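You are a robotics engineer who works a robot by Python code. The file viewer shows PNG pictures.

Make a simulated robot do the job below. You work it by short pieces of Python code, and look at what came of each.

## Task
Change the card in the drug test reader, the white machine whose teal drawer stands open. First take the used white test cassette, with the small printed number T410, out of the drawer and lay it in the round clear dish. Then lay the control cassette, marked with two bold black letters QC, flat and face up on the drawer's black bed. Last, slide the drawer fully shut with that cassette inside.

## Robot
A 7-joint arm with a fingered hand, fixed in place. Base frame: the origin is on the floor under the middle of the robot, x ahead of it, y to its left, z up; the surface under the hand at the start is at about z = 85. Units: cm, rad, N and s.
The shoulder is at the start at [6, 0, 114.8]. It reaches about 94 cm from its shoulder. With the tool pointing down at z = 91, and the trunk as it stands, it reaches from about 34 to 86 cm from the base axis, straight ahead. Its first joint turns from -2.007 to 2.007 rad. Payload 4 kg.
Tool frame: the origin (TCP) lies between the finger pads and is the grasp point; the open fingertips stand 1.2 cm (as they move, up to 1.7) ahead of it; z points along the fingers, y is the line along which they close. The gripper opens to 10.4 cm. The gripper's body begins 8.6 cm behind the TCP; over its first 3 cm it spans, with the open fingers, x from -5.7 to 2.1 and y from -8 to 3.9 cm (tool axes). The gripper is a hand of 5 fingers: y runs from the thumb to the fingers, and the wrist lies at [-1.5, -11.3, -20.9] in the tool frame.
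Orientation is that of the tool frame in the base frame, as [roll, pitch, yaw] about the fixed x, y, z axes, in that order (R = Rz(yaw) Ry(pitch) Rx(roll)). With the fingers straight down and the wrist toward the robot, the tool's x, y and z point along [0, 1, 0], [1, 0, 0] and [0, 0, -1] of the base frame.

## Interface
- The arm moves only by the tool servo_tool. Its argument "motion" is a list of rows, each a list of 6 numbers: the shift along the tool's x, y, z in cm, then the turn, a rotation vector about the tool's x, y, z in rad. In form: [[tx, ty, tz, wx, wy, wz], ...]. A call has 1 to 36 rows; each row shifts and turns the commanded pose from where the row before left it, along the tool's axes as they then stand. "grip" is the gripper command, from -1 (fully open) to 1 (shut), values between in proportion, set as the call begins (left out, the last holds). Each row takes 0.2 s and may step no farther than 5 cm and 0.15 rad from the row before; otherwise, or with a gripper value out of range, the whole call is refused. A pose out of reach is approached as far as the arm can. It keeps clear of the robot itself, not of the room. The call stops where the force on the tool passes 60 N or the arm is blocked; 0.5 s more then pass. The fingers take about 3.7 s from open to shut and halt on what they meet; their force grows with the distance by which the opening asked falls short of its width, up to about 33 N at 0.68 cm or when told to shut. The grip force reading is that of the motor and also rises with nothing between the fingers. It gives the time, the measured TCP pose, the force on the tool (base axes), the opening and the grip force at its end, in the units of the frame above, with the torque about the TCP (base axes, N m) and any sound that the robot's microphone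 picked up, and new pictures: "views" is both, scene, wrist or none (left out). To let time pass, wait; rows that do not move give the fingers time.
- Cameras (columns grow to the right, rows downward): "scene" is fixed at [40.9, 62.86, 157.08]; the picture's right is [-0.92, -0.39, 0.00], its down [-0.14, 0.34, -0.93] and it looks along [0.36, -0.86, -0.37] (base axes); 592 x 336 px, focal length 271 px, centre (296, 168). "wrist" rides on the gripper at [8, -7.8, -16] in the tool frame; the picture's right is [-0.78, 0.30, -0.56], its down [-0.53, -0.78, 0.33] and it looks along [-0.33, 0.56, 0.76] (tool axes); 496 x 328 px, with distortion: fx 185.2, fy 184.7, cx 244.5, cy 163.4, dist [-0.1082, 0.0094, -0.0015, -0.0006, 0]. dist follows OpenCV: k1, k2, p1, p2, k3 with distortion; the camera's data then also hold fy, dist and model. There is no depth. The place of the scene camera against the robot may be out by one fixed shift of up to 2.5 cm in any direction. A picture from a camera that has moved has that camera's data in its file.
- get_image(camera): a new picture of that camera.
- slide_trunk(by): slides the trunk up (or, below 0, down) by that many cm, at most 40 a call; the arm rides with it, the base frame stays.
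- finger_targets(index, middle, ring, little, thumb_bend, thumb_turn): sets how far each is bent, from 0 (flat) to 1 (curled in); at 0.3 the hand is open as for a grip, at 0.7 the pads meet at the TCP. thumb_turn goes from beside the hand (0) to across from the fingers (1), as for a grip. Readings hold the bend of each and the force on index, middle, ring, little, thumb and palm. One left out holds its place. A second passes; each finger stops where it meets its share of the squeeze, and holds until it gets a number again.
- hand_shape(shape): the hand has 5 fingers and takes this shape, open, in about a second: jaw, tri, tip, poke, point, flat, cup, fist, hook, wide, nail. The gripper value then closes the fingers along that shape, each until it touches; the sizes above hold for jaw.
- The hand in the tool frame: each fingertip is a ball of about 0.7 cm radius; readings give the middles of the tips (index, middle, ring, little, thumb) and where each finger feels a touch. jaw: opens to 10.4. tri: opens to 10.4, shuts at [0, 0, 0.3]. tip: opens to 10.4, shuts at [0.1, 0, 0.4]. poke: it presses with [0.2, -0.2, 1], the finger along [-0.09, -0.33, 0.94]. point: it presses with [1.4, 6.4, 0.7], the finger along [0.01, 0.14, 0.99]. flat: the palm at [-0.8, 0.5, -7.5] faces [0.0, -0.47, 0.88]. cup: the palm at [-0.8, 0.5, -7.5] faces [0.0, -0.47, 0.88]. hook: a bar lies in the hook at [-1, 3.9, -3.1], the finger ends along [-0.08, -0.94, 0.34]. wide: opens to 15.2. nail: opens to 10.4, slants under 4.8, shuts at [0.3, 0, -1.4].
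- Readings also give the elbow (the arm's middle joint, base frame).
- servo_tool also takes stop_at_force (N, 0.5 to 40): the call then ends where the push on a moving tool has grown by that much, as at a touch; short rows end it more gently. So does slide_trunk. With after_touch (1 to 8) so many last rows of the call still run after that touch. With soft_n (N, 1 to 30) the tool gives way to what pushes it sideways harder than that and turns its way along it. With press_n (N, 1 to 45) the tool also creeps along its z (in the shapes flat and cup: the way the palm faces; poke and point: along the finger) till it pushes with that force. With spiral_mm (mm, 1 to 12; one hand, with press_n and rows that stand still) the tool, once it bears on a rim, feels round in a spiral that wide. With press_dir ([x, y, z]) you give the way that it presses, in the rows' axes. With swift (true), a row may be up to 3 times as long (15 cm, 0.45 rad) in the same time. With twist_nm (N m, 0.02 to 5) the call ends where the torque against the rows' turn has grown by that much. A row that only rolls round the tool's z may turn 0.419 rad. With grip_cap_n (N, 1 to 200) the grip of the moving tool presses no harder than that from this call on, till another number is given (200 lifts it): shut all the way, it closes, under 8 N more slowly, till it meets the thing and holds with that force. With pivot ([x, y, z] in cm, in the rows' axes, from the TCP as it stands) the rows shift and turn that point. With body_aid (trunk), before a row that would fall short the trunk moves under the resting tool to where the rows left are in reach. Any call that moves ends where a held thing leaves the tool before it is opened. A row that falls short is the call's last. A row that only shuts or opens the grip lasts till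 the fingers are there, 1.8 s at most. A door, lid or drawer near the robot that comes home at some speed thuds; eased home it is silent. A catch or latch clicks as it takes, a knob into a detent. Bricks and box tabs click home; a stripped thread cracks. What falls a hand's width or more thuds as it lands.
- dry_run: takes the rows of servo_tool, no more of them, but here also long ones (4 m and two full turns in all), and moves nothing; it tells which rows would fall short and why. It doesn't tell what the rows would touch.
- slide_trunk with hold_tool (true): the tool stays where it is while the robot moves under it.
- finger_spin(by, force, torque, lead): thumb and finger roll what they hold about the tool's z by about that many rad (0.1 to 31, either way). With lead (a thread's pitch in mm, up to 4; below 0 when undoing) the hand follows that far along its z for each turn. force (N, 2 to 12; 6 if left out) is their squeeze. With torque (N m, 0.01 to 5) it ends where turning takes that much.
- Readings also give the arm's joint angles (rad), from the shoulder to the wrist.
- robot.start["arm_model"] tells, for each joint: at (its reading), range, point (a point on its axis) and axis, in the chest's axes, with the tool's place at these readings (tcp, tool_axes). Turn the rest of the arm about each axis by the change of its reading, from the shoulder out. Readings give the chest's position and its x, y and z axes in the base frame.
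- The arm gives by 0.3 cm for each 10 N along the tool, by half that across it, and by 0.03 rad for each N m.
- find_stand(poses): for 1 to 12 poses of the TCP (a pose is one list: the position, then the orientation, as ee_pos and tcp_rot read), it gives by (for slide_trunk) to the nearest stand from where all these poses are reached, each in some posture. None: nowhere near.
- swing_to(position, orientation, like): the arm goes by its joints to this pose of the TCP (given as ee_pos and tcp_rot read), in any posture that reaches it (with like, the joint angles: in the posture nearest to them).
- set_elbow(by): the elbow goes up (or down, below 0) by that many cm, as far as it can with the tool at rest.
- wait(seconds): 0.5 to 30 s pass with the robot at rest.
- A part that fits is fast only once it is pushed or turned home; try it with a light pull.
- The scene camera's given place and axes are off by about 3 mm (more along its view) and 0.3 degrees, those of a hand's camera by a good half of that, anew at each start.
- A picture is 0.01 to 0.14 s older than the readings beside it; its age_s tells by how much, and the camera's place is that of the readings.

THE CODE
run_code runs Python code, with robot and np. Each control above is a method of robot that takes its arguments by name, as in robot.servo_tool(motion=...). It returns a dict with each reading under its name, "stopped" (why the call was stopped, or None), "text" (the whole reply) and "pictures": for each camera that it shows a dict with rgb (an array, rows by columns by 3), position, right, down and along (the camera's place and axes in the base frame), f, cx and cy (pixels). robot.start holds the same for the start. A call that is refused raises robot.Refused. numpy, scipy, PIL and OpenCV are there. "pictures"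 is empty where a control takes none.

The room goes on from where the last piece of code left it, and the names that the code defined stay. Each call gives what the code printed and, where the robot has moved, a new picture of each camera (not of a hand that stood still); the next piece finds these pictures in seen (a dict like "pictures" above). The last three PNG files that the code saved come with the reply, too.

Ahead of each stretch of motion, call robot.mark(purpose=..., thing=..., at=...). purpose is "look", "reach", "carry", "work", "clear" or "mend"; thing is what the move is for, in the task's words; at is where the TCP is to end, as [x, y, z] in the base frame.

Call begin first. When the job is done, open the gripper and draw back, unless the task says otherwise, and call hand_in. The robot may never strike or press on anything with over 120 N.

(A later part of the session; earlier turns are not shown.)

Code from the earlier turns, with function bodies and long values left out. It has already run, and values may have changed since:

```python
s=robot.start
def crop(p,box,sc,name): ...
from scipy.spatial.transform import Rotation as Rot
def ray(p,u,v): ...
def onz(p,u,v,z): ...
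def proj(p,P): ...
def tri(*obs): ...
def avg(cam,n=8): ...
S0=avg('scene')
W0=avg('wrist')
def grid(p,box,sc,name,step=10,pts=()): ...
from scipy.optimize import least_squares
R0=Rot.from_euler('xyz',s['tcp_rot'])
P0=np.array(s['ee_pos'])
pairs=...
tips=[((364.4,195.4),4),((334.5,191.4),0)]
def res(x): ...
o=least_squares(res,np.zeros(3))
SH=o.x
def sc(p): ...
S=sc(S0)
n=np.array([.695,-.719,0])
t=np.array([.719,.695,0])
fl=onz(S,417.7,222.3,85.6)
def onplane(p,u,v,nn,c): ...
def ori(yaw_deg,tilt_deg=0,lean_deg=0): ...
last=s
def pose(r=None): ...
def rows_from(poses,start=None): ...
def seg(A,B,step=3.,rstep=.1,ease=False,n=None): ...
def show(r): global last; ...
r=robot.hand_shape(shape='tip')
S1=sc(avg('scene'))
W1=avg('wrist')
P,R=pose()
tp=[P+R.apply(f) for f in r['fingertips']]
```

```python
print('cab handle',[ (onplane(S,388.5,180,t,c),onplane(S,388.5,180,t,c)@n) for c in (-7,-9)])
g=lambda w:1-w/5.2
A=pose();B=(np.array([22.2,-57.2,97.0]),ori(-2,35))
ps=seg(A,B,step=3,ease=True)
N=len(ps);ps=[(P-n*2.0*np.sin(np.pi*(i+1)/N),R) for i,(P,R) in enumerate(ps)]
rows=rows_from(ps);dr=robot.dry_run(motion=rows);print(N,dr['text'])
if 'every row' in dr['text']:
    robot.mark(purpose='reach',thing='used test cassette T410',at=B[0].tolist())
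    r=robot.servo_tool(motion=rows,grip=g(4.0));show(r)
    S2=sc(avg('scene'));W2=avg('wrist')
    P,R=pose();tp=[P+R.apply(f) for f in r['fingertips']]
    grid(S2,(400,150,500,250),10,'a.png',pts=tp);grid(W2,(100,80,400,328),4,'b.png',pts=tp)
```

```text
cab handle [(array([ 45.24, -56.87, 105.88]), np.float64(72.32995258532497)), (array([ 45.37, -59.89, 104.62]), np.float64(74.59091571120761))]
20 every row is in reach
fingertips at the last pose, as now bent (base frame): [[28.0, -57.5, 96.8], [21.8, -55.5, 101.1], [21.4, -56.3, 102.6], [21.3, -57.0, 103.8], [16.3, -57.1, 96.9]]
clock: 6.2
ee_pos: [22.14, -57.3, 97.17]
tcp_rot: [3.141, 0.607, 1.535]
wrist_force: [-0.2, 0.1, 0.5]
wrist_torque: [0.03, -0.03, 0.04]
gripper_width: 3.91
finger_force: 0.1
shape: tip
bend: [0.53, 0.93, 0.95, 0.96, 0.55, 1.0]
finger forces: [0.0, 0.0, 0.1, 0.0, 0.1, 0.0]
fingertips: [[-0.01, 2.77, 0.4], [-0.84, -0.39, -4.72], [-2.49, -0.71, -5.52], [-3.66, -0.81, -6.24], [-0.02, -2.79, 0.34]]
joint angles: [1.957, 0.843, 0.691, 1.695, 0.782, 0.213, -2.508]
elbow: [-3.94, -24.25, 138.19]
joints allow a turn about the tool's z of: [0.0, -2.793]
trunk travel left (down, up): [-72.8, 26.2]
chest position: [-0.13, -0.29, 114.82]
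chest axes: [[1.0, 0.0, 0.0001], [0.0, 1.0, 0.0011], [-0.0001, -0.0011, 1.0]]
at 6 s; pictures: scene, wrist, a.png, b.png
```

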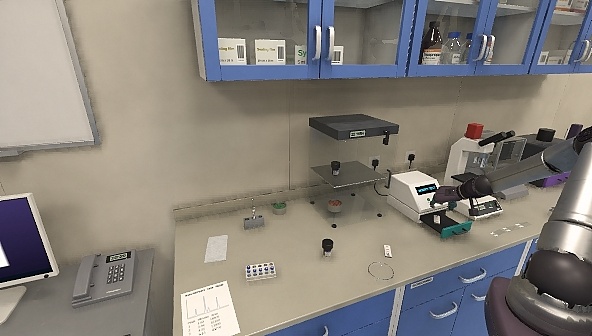

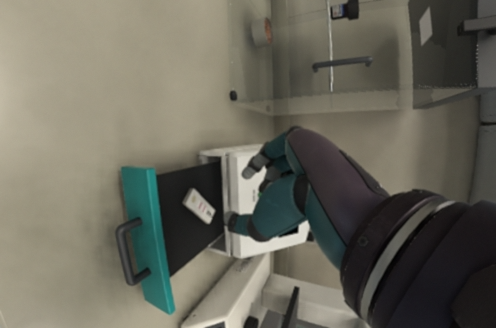

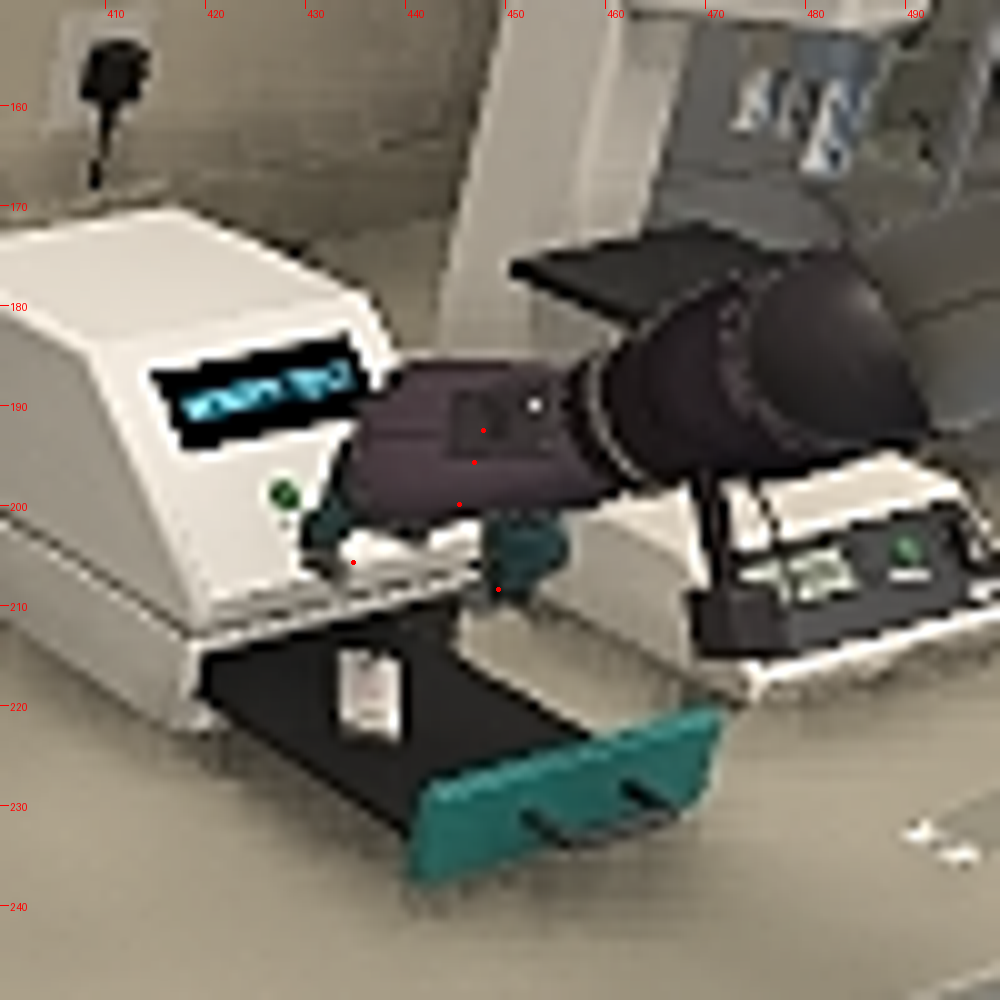

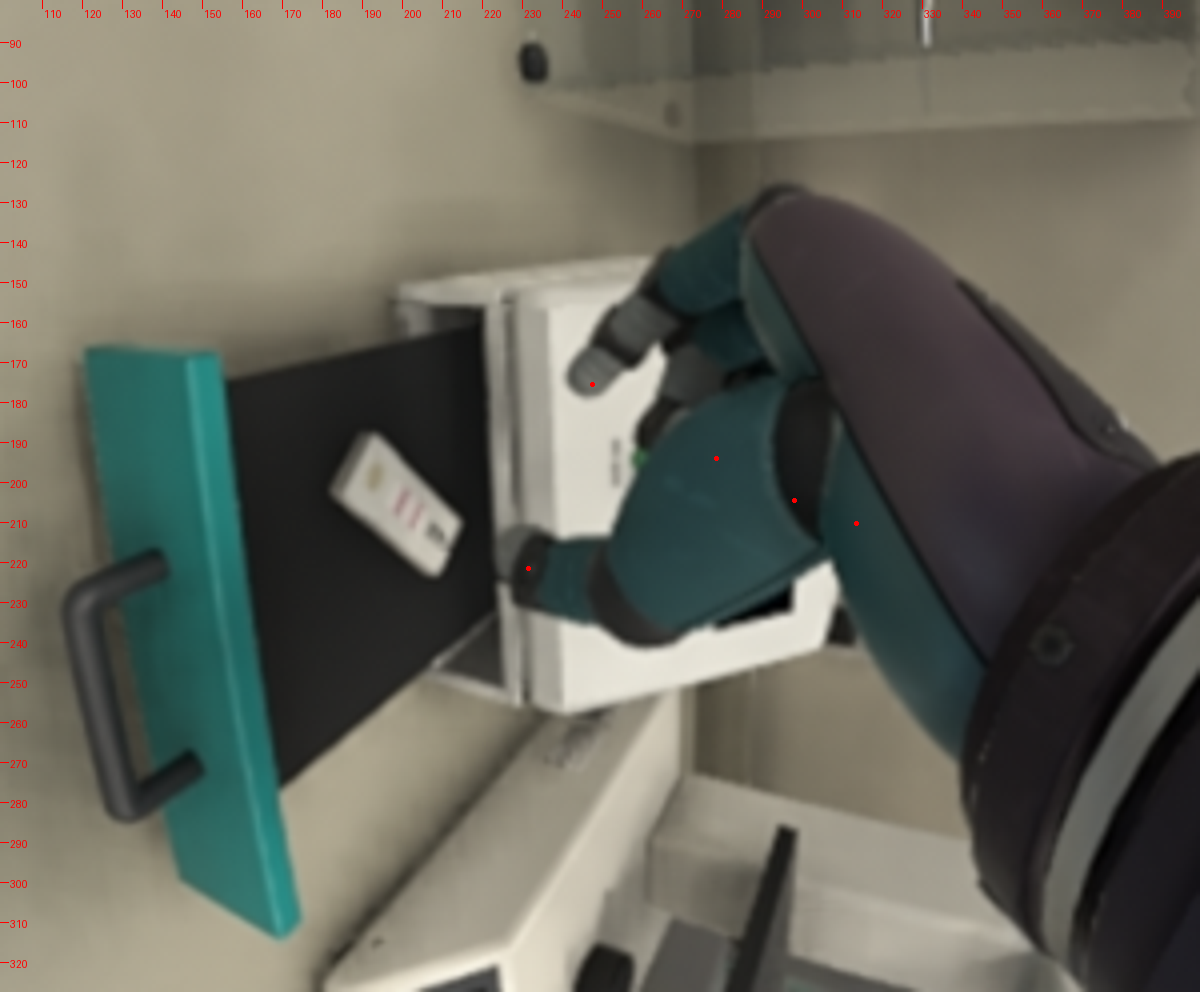

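```python
W2=avg('wrist',16)
grid(W2,(175,180,225,230),20,'a.png',step=5)
grid(W2,(110,140,260,325),6,'b.png')
grid(S0,(425,208,448,230),40,'c.png',step=2)
print(W2['position'])
```

```text
[ 14.81 -41.39 105.64]
at 6 s; pictures: a.png, b.png, c.png
```

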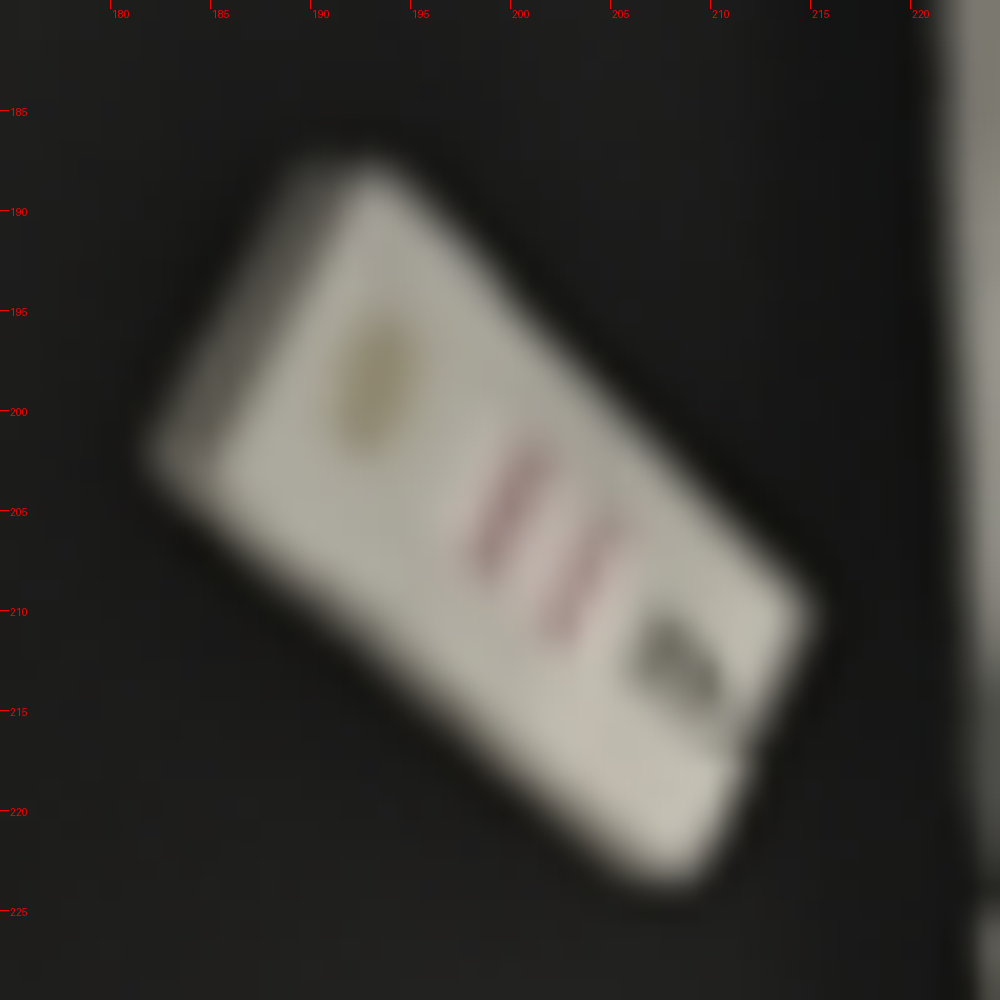

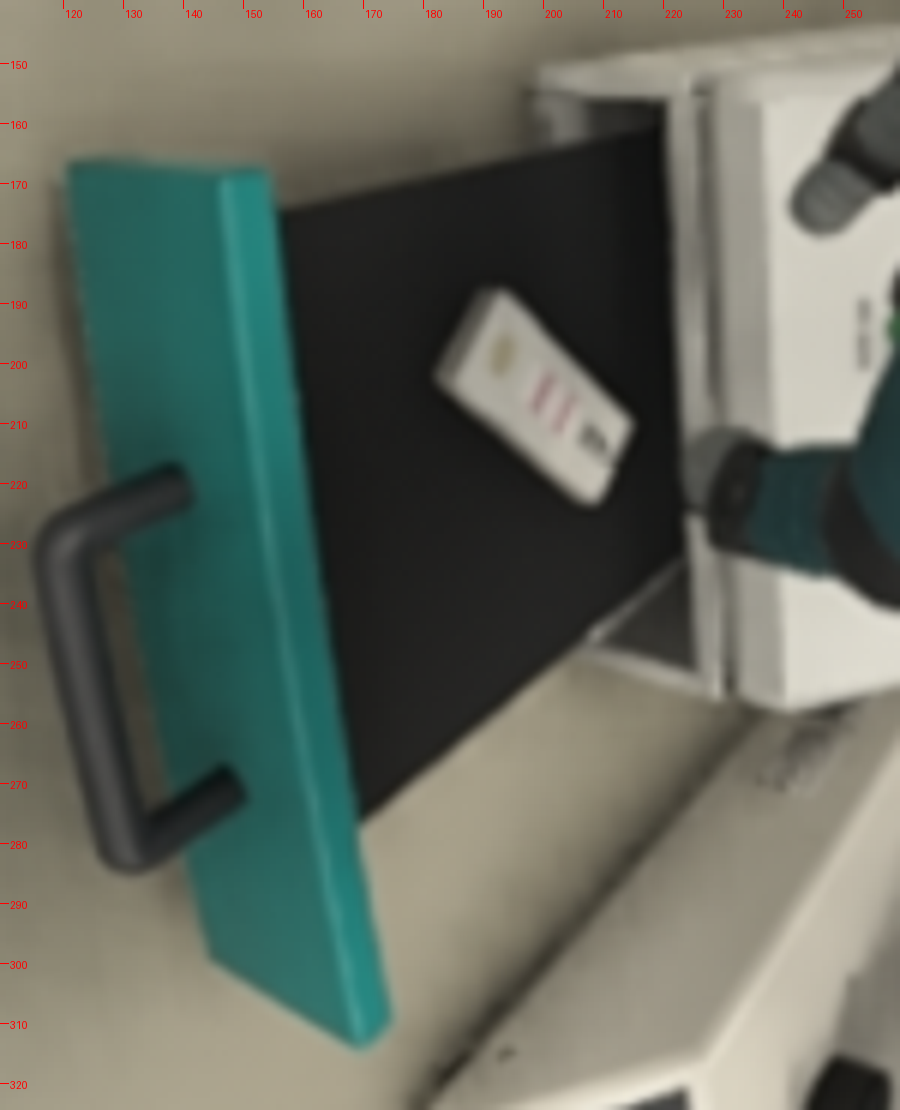

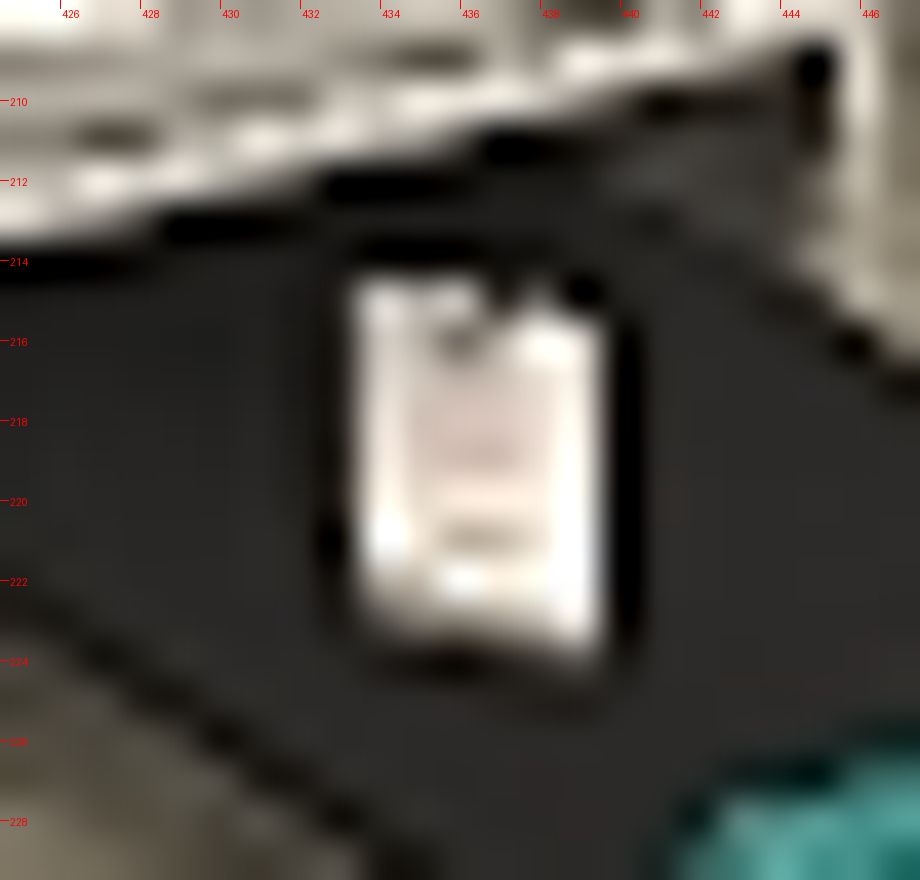

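```python
cw=[(193,187.3),(215.3,209.7),(208.8,224),(184.7,203.3)]
for z in (87.3,87.6,87.9,88.2,88.5):
    C=np.array([onz(W2,*uv,z) for uv in cw]);d=C[1]-C[0]+C[2]-C[3];e=C[0]-C[3]+C[1]-C[2]
    print(z,C.mean(0),np.array([np.linalg.norm(C[i]-C[(i+1)%4]) for i in range(4)]),np.degrees(np.arctan2(d[1],d[0])),np.degrees(np.arctan2(e[1],e[0])))
C=np.array([onz(W2,*uv,87.9) for uv in cw])
for h in (.5,.6,.7): print(h,proj(W2,C[0]-[0,0,h]),proj(W2,C[3]-[0,0,h]))
print('well',tri((S,436.4,221),(W2,193.2,198.7)))
print('foot',tri((W0,266.2,305.4),(W2,232.7,94.7)),tri((S,379,214.7),(W2,232.7,94.7)))
def nt(X): return np.array([X@n,X@t,X[2]])
for nm,a,b in [('front top left outer',(443,229),(146.5,168)),('front top right outer',(471.7,221),(169.5,314.5)),('front bot left',(441.7,238.2),(120.3,165.7)),('front bot right',(469.5,229.8),(144.3,299)),('handle l base',(452.3,231.2),(139.5,220.3)),('handle r base',(462.3,228.4),(148.5,270.5)),('handle l',(456.3,233.8),(119,230)),('handle r',(466.5,230.8),(130.5,281)),('green',(428,198.8),(260,194)),('base top l',(418.3,213.7),(224,152)),('base top r',(447.3,206.7),(229.5,256)),('slope l',(419.3,209.7),(236,154)),('slope r',(447.3,203),(240.5,257.5))]:
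    X,e=tri((S,*a),(W2,*b));print(nm,X,nt(X),e[0])
print(nt(C.mean(0)))
```

```text
87.3 [ 22.59 -64.18  87.3 ] [7.47 2.75 7.33 2.65] -91.7823358524069 -3.4199950709111304
87.6 [ 22.47 -63.81  87.6 ] [7.35 2.71 7.21 2.61] -91.7823358524069 -3.4199950709111357
87.9 [ 22.34 -63.43  87.9 ] [7.23 2.66 7.09 2.57] -91.78233585240689 -3.4199950709111393
88.2 [ 22.21 -63.06  88.2 ] [7.1  2.62 6.97 2.52] -91.7823358524069 -3.4199950709111433
88.5 [ 22.08 -62.69  88.5 ] [6.98 2.57 6.85 2.48] -91.78233585240689 -3.419995070911308
0.5 [190.33 186.96] [181.99 202.78]
0.6 [189.8  186.89] [181.45 202.68]
0.7 [189.28 186.82] [180.91 202.57]
well (array([ 22.57, -61.24,  87.62]), [array([ 0.01, -0.01,  0.02]), array([-0.01,  0.01, -0.02])])
foot (array([ 47.64, -60.81,  85.15]), [array([ 0.  ,  0.01, -0.01]), array([-0.  , -0.01,  0.01])]) (array([ 47.59, -60.78,  85.19]), [array([-0.  ,  0.01, -0.02]), array([ 0.  , -0.01,  0.02])])
front top left outer [ 20.87 -51.01  90.01] [ 51.18 -20.44  90.01] [-0.1   0.06 -0.07]
front top right outer [  8.55 -63.44  89.77] [ 51.55 -37.94  89.77] [-0.21  0.03  0.05]
front bot left [ 20.7  -50.75  85.74] [ 50.88 -20.39  85.74] [-0.02  0.01 -0.01]
front bot right [  8.54 -63.36  85.22] [ 51.49 -37.9   85.22] [-0.15  0.03  0.02]
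handle l base [ 16.69 -55.04  87.6 ] [ 51.18 -26.25  87.6 ] [-0.01  0.01 -0.01]
handle r base [ 12.2  -60.08  87.04] [ 51.68 -32.98  87.04] [-0.05  0.02 -0.01]
handle l [ 15.15 -53.62  87.51] [ 49.08 -26.37  87.51] [-0.17  0.06 -0.04]
handle r [ 10.9  -57.79  87.57] [ 49.12 -32.33  87.57] [-0.15  0.04  0.  ]
green [ 27.19 -66.64  95.27] [ 66.81 -26.77  95.27] [ 0.01  0.04 -0.08]
base top l [ 30.55 -60.22  90.13] [ 64.53 -19.89  90.13] [ 0.01 -0.01  0.02]
base top r [ 17.68 -72.88  90.14] [ 64.69 -37.94  90.14] [ 0.   -0.05  0.11]
slope l [ 30.43 -60.52  92.14] [ 64.67 -20.18  92.14] [ 0.01 -0.03  0.05]
slope r [ 17.98 -73.02  92.08] [ 65.   -37.82  92.08] [-0.03 -0.07  0.17]
[ 61.13 -28.03  87.9 ]
at 6 s; pictures: none, as the robot has not moved
```

```python
Rg=ori(-2,35)
B=(np.array([22.4,-62.9,89.4]),Rg)
ps=seg(pose(),B,step=1.6,ease=True)
rows=rows_from(ps);dr=robot.dry_run(motion=rows_from(ps+[(B[0]-[0,0,1.5],Rg)]));print(dr['text'])
if 'every row' in dr['text']:
    robot.mark(purpose='reach',thing='used test cassette T410',at=[22.4,-62.9,88.25])
    r=robot.servo_tool(motion=rows);show(r)
    S3=sc(avg('scene'));W3=avg('wrist')
    P,R=pose();tp=[P+R.apply(f) for f in r['fingertips']]
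    C=np.array([onz(W2,*uv,87.8) for uv in cw])
    grid(S3,(400,170,500,250),10,'a.png',pts=tp);grid(W3,(190,140,290,250),9,'b.png',pts=tp+list(C))
```

```text
every row is in reach
fingertips at the last pose, as now bent (base frame): [[25.2, -63.2, 87.5], [22.1, -60.8, 92.2], [21.8, -61.7, 93.8], [21.6, -62.2, 95.0], [19.6, -62.9, 87.6]]
clock: 8.3
ee_pos: [22.46, -62.91, 89.48]
tcp_rot: [3.137, 0.614, 1.534]
wrist_force: [0.8, 2.3, 1.1]
wrist_torque: [-0.03, -0.03, 0.09]
gripper_width: 3.81
finger_force: 0.0
shape: tip
bend: [0.54, 0.93, 0.95, 0.96, 0.55, 1.0]
finger forces: [2.4, 0.0, 0.0, 0.0, 0.0, 0.1]
fingertips: [[0.06, 2.7, 0.37], [-0.84, -0.39, -4.72], [-2.49, -0.71, -5.52], [-3.66, -0.81, -6.24], [-0.02, -2.79, 0.34]]
touch: [[-0.2, 3.92, -1.05], -, -, -, -]
joint angles: [1.887, 1.108, 0.653, 1.456, 0.707, 0.209, -2.553]
elbow: [-3.48, -29.89, 130.46]
joints allow a turn about the tool's z of: [0.0, -2.618]
trunk travel left (down, up): [-72.8, 26.2]
chest position: [-0.14, -0.3, 114.82]
chest axes: [[1.0, 0.0, 0.0003], [0.0, 1.0, 0.0012], [-0.0003, -0.0012, 1.0]]
at 8 s; pictures: scene, wrist, a.png, b.png
```

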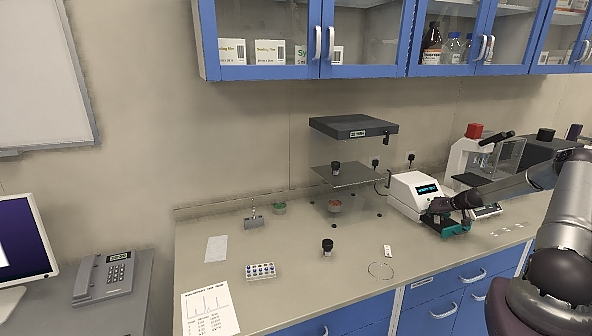

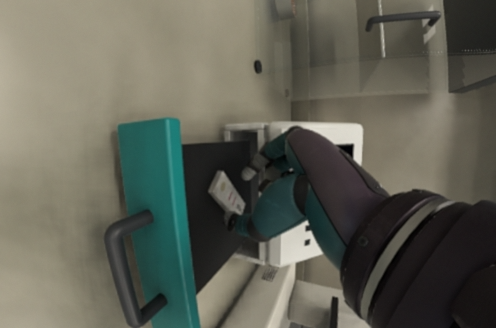

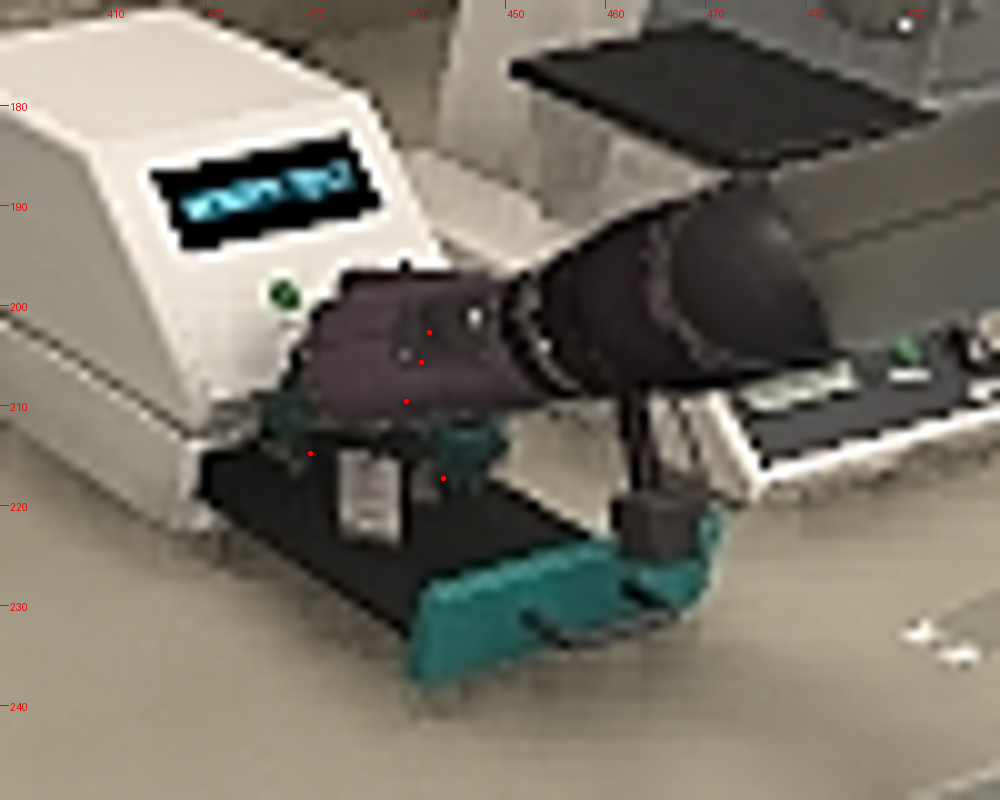

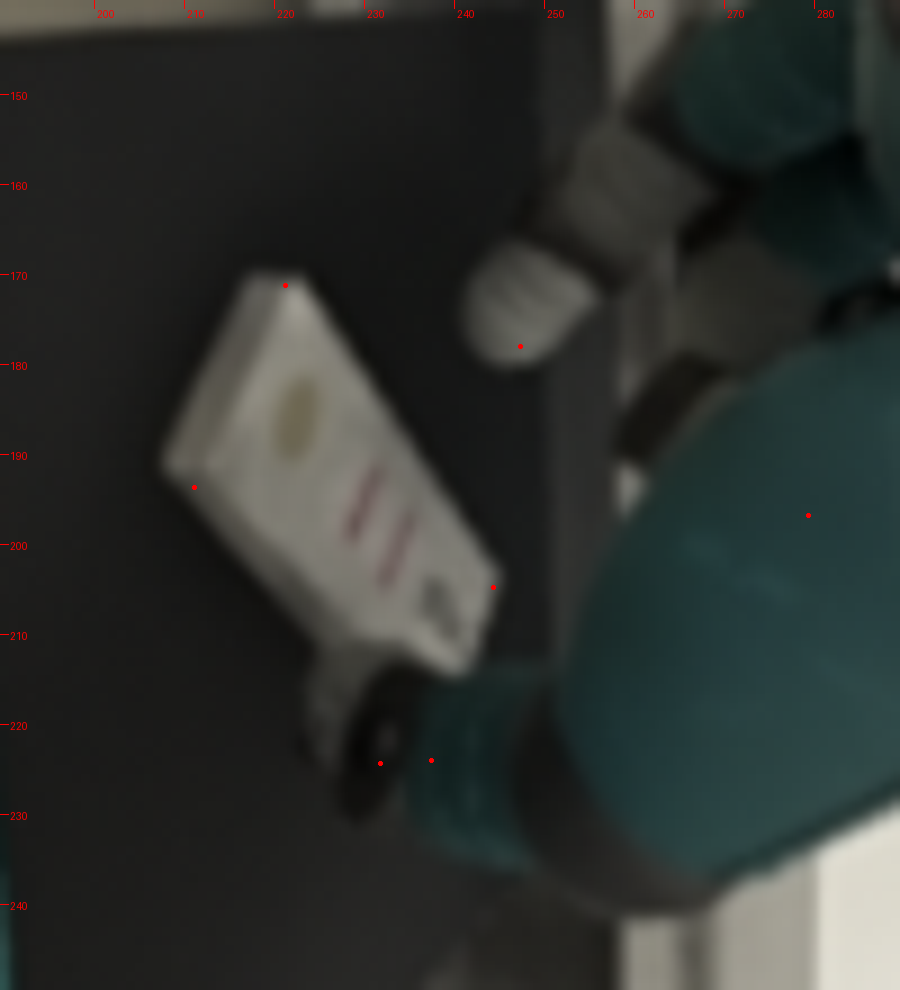

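```python
print(robot.get_image(camera='wrist').keys())
def camR(p): return np.c_[p['right'],p['down'],p['along']]
Rtc=R0.as_matrix().T@camR(s['pictures']['wrist']); ptc=R0.inv().apply(s['pictures']['wrist']['position']-P0);print(Rtc,ptc)
def tcp_from(p):
    Rm=Rot.from_matrix(camR(p)@Rtc.T);return p['position']-Rm.apply(ptc),Rm
for W in (W0,W1,W2,W3):
    P,R=tcp_from(W);print(P,R.as_euler('xyz').round(3).tolist())
P,R=tcp_from(W3);X=P+R.apply([-0.2,3.92,-1.05]);print('touch',X,nt(X))
print('well',tri((W3,222.3,186),(W2,193.2,198.7)))
print('c0',tri((W3,222.5,169.8),(W2,*cw[0])))
print('c1',tri((W3,245.4,203.3),(W2,*cw[1])))
print('c3',tri((W3,212.3,191.7),(W2,*cw[3])))
print('foot',tri((W3,257.5,66.3),(W2,232.7,94.7)))
grid(W3,(205,105,325,285),6,'a.png',pts=[X,[30.55,-60.22,90.13],[30.43,-60.52,92.14],[17.68,-72.88,90.14],[17.98,-73.02,92.08]]);grid(W2,(185,135,275,270),8,'b.png',pts=[X])
```

```text
dict_keys(['stopped', 'text', 'taken', 'pictures'])
[[-0.78 -0.53 -0.33]
 [ 0.3  -0.78  0.56]
 [-0.56  0.33  0.76]] [  7.86  -7.68 -16.12]
[ 57.45 -33.43 107.95] [-3.141, 0.001, 1.57]
[ 57.42 -33.44 107.96] [-3.14, 0.0, 1.57]
[ 21.89 -57.32  96.89] [-3.139, 0.609, 1.536]
[ 22.45 -62.88  89.1 ] [3.138, 0.616, 1.535]
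touch [ 26.38 -62.56  90.09] [ 63.32 -24.51  90.09]
well (array([ 22.27, -60.33,  88.41]), [array([-0.04, -0.04,  0.03]), array([ 0.04,  0.04, -0.03])])
c0 (array([ 23.48, -59.31,  88.43]), [array([-0.02, -0.02,  0.02]), array([ 0.02,  0.02, -0.02])])
c1 (array([ 23.4 , -66.44,  88.32]), [array([-0.06, -0.04,  0.02]), array([ 0.06,  0.04, -0.02])])
c3 (array([ 20.99, -59.15,  88.48]), [array([-0.04, -0.04,  0.03]), array([ 0.04,  0.04, -0.03])])
foot (array([ 47.63, -60.85,  85.18]), [array([ 0.01,  0.05, -0.03]), array([-0.01, -0.05,  0.03])])
at 8 s; pictures: a.png, b.png
```

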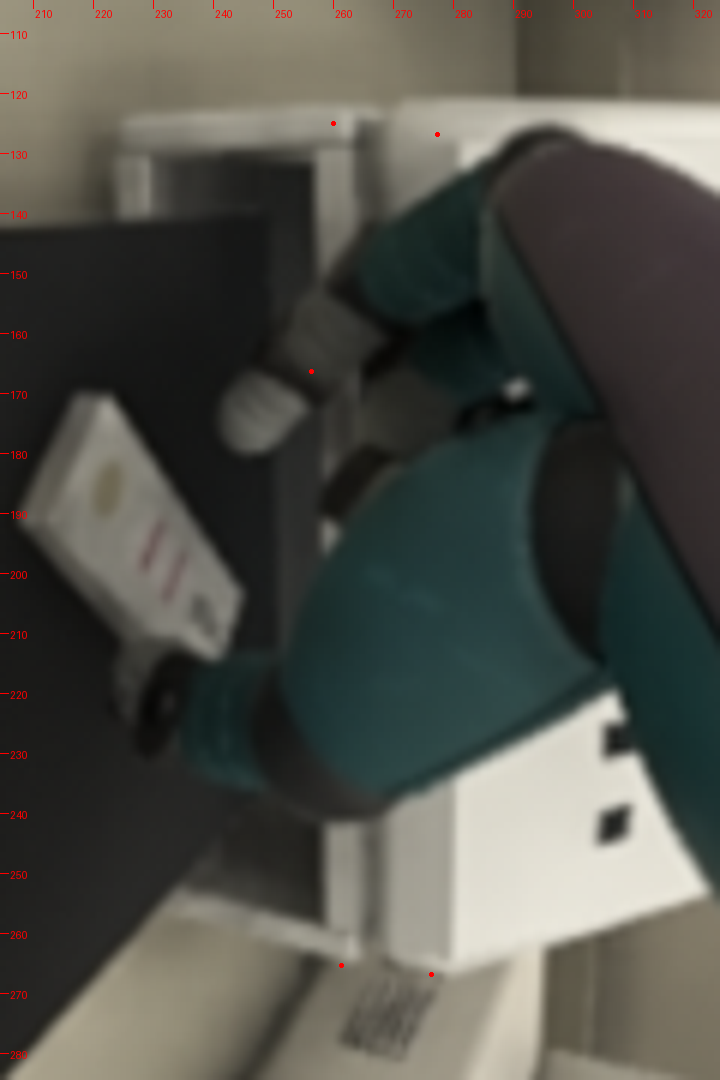

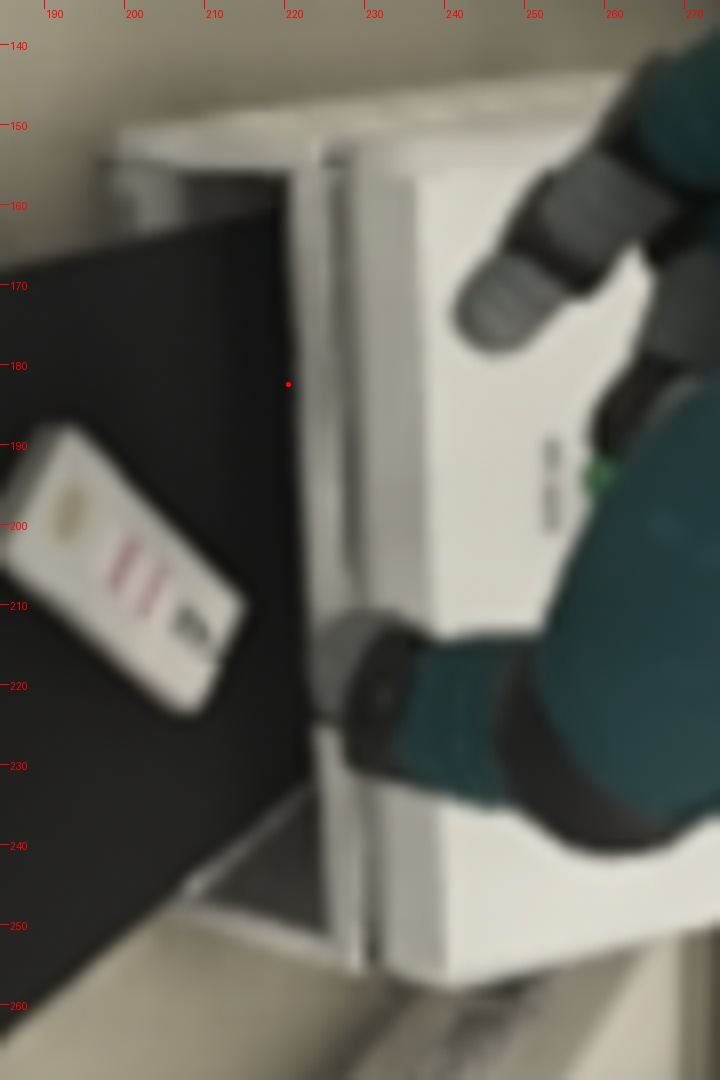

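```python
for a,b in [((220.3,155.7),(257,130.7)),((225.7,252),(258.5,259.7)),((146.5,168),(166,119.5)),((120.3,165.7),(118,124.5)),((119,230),(112,232))]:
    X,e=tri((W2,*a),(W3,*b));print(X,nt(X),e[0])
def cur():
    return tcp_from(robot.get_image(camera='wrist')['pictures']['wrist'])
def rel(ds,R=None):
    R=R or cur()[1]
    return [[*map(float,R.inv().apply(d)),0,0,0] for d in ds]
robot.mark(purpose='reach',thing='used test cassette T410',at=[21.9,-62.25,88.8])
r=robot.servo_tool(motion=rel([[-.3,.35,0],[-.25,.3,0]]+[[0,0,-.1]]*9),stop_at_force=2.5);show(r)
S4=sc(avg('scene'));W4=avg('wrist')
P,R=cur();print(P);tp=[P+R.apply(f) for f in r['fingertips']]
C=np.array([onz(W2,*uv,88.4) for uv in cw])
grid(S4,(400,170,500,250),10,'a.png',pts=tp);grid(W4,(190,140,290,250),9,'b.png',pts=tp+list(C))
```

```text
[ 29.61 -60.1   89.99] [ 63.79 -20.48  89.99] [-0.04 -0.07  0.04]
[ 18.09 -71.68  89.94] [ 64.11 -36.81  89.94] [ 0.07  0.01 -0.  ]
[ 20.67 -50.81  90.27] [ 50.9  -20.45  90.27] [ 0.01 -0.05  0.03]
[ 20.68 -50.74  85.92] [ 50.86 -20.39  85.92] [ 0.05 -0.06  0.04]
[ 15.1  -57.76  81.07] [ 52.03 -29.29  81.07] [ 0.06  0.05 -0.03]
clock: 10.9
ee_pos: [21.79, -62.13, 88.78]
tcp_rot: [3.139, 0.612, 1.534]
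wrist_force: [0.2, -0.3, -0.5]
wrist_torque: [0.01, -0.02, 0.0]
gripper_width: 4.23
finger_force: 0.2
shape: tip
bend: [0.55, 0.93, 0.95, 0.96, 0.54, 1.0]
finger forces: [0.1, 0.1, 0.0, 0.0, 0.2, 0.0]
fingertips: [[-0.01, 2.77, 0.3], [-0.84, -0.39, -4.72], [-2.49, -0.71, -5.52], [-3.66, -0.81, -6.24], [-0.02, -2.79, 0.34]]
joint angles: [1.92, 1.124, 0.681, 1.484, 0.695, 0.187, -2.576]
elbow: [-4.57, -29.81, 129.94]
joints allow a turn about the tool's z of: [0.0, -2.618]
trunk travel left (down, up): [-72.8, 26.2]
chest position: [-0.13, -0.32, 114.81]
chest axes: [[1.0, 0.0, 0.0002], [0.0, 1.0, 0.0014], [-0.0002, -0.0014, 1.0]]
stopped in row 11: the force on the tool changed by as much as was asked; the commanded pose now lies on the row's line, as far along as the tool got
[ 21.78 -62.16  88.55]
at 11 s; pictures: scene, wrist, a.png, b.png
```

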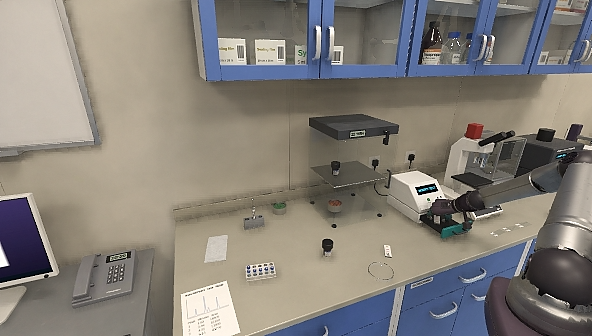

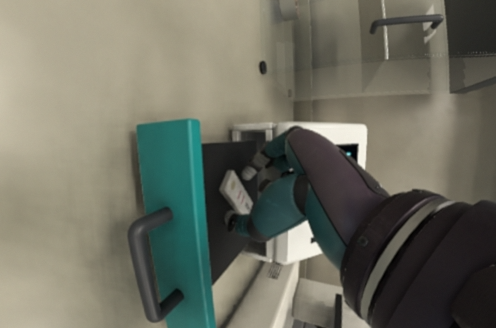

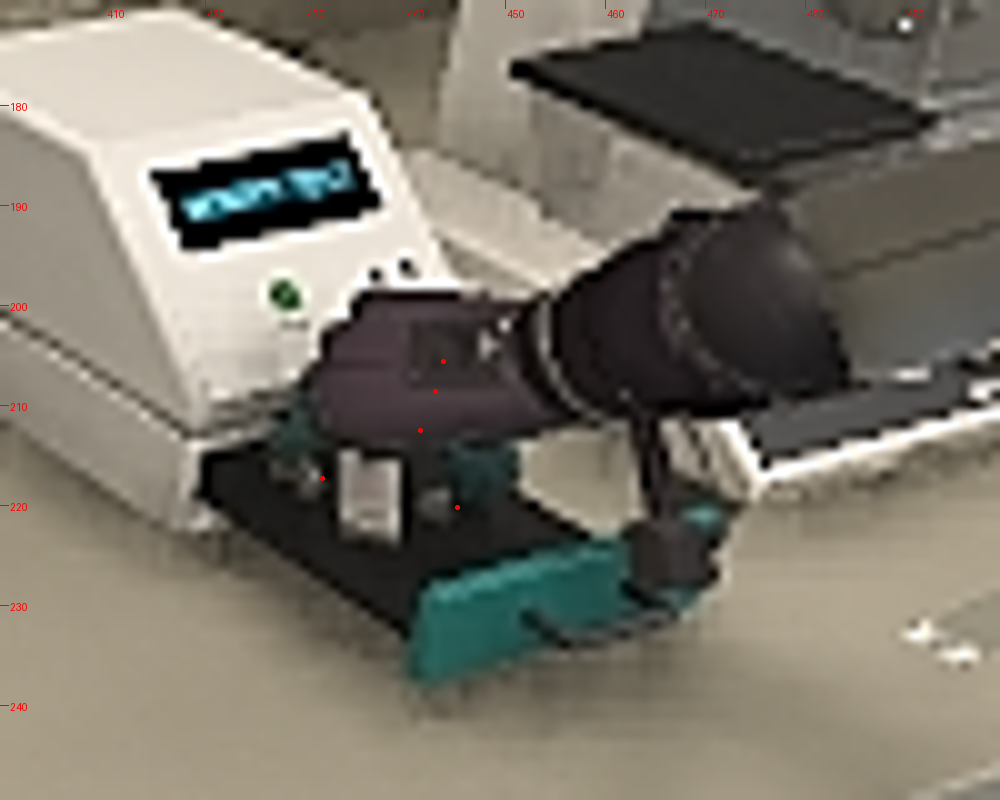

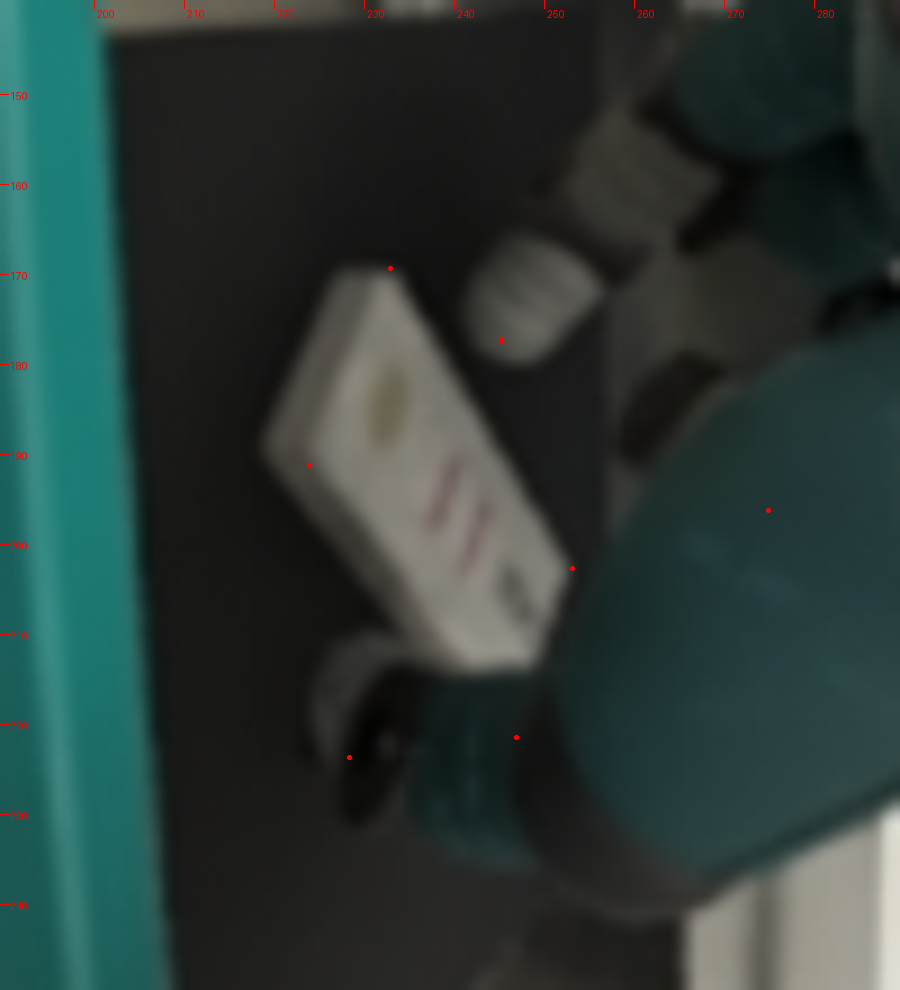

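```python
ptc=np.array([8,-7.8,-16.])
robot.mark(purpose='reach',thing='used test cassette T410',at=[21.85,-62.15,88.65])
r=robot.servo_tool(motion=rel([[0,0,-.12]])+[[0]*6]*4,grip=1,grip_cap_n=6);show(r)
S5=sc(avg('scene'));W5=avg('wrist')
P,R=cur();print(P);tp=[P+R.apply(f) for f in r['fingertips']]
grid(S5,(400,170,500,250),10,'a.png',pts=tp);grid(W5,(190,140,290,250),9,'b.png',pts=tp+list(C))
```

```text
clock: 12.6
ee_pos: [21.87, -62.13, 88.78]
tcp_rot: [3.138, 0.616, 1.533]
wrist_force: [0.4, -1.0, 2.2]
mean force: [0.37, 0.03, 1.62]
wrist_torque: [-0.02, -0.01, -0.05]
gripper_width: 2.09
finger_force: 2.8
shape: tip
bend: [0.63, 0.96, 0.98, 0.99, 0.61, 1.0]
finger forces: [5.0, 0.1, 0.0, 0.0, 3.8, 0.0]
fingertips: [[0.0, 1.57, 0.39], [-0.89, -0.28, -5.17], [-2.54, -0.66, -6.04], [-3.58, -0.81, -6.61], [0.03, -2.07, 0.22]]
touch: [[0.1, 1.14, 0.68], -, -, -, [0.08, -1.55, 0.4]]
joint angles: [1.92, 1.126, 0.682, 1.482, 0.695, 0.185, -2.576]
elbow: [-4.68, -29.58, 129.79]
joints allow a turn about the tool's z of: [0.0, -2.618]
trunk travel left (down, up): [-72.8, 26.2]
chest position: [-0.13, -0.31, 114.82]
chest axes: [[1.0, 0.0, 0.0002], [0.0, 1.0, 0.0013], [-0.0002, -0.0013, 1.0]]
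[ 21.87 -62.24  88.72]
at 13 s; pictures: scene, wrist, a.png, b.png
```

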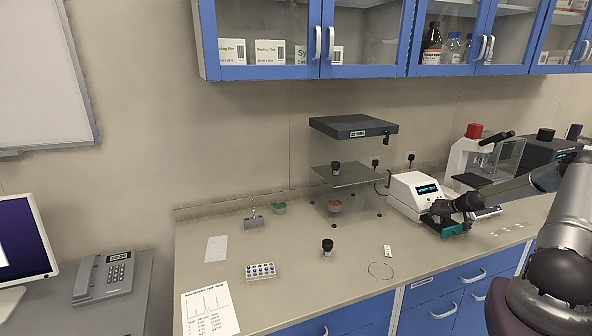

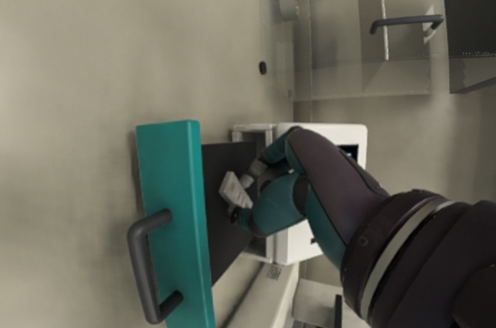

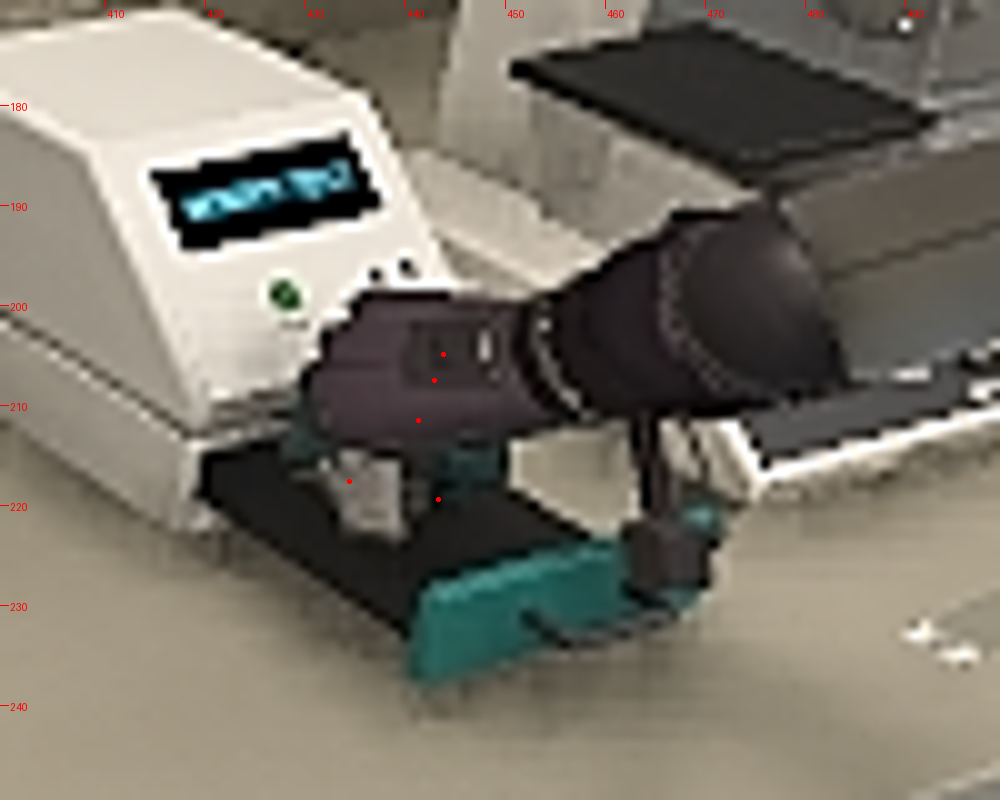

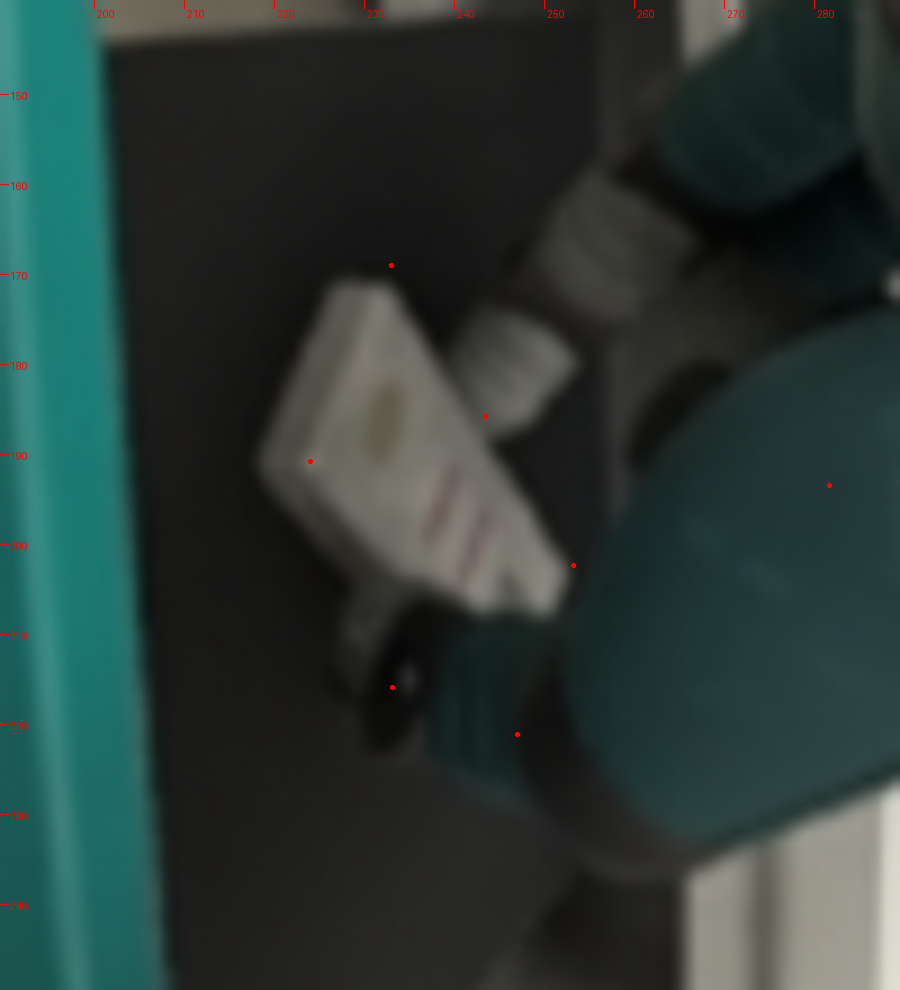

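```python
for yaw in (-2,10,25):
    print(yaw,robot.dry_run(motion=rows_from([(np.array([21,-59,94.]),Rg),(np.array([42.3,-20.1,91.]),ori(yaw,35)),(np.array([42.3,-20.1,86.]),ori(yaw,35))],cur()))['text'])
robot.mark(purpose='carry',thing='used test cassette T410',at=[42.3,-20.1,86.2])
r=robot.servo_tool(motion=rel([[0,0,.3],[-.3,.35,.45],[-.4,.6,.8],[-.3,.8,1.2],[0,1.0,1.5],[.3,1.0,1.3]]));show(r)
S6=sc(avg('scene'));W6=avg('wrist')
P,R=cur();print(P);tp=[P+R.apply(f) for f in r['fingertips']]
grid(S6,(400,170,500,250),10,'a.png');grid(W6,(190,140,290,250),9,'b.png',pts=tp)
```

```text
-2 would fall short: row 2 (row 2: joint 1, 7 at its end (1 is at the shoulder); short by 39.5 cm and 0.0 rad; another posture of the arm reaches the last pose; with body_aid the robot looks for a place from which the rows are in reach)
fingertips at the last pose, as now bent (base frame): [[43.8, -20.3, 85.6], [41.9, -17.7, 90.7], [41.6, -18.6, 92.2], [41.5, -19.1, 93.4], [40.2, -20.1, 85.7]]
10 would fall short: row 2 (row 2: joint 1, 7 at its end (1 is at the shoulder); short by 38.4 cm and 0.175 rad; another posture of the arm reaches the last pose; with body_aid the robot looks for a place from which the rows are in reach)
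fingertips at the last pose, as now bent (base frame): [[43.8, -19.9, 85.6], [41.5, -17.8, 90.7], [41.3, -18.7, 92.2], [41.3, -19.3, 93.4], [40.3, -20.5, 85.7]]
25 would fall short: row 2, 3 (row 2: joint 1, 7 at its end (1 is at the shoulder); short by 36.0 cm and 0.384 rad; another posture of the arm reaches the last pose; with body_aid the robot looks for a place from which the rows are in reach)
fingertips at the last pose, as now bent (base frame): [[43.8, -19.5, 85.6], [40.9, -18.1, 90.7], [41.0, -19.0, 92.2], [41.2, -19.6, 93.4], [40.5, -21.0, 85.7]]
clock: 14.3
ee_pos: [21.37, -58.44, 94.17]
tcp_rot: [3.14, 0.616, 1.534]
wrist_force: [-0.2, -0.2, -0.3]
wrist_torque: [-0.01, -0.03, -0.01]
gripper_width: 2.15
finger_force: 3.1
shape: tip
bend: [0.62, 0.97, 0.99, 1.0, 0.6, 1.0]
finger forces: [2.9, 0.0, 0.0, 0.0, 2.7, 0.1]
fingertips: [[0.0, 1.57, 0.39], [-0.93, -0.32, -5.35], [-2.53, -0.61, -6.21], [-3.65, -0.68, -6.64], [0.03, -2.07, 0.22]]
touch: [[0.01, 1.1, 0.4], -, -, -, [0.16, -1.48, 0.47]]
joint angles: [1.962, 0.93, 0.677, 1.656, 0.885, 0.204, -2.674]
elbow: [-4.58, -25.86, 135.96]
joints allow a turn about the tool's z of: [0.0, -2.793]
trunk travel left (down, up): [-72.8, 26.2]
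chest position: [-0.13, -0.3, 114.87]
chest axes: [[1.0, 0.0, 0.0002], [0.0, 1.0, 0.0012], [-0.0002, -0.0012, 1.0]]
[ 21.29 -58.47  94.22]
at 14 s; pictures: scene, wrist, a.png, b.png
```

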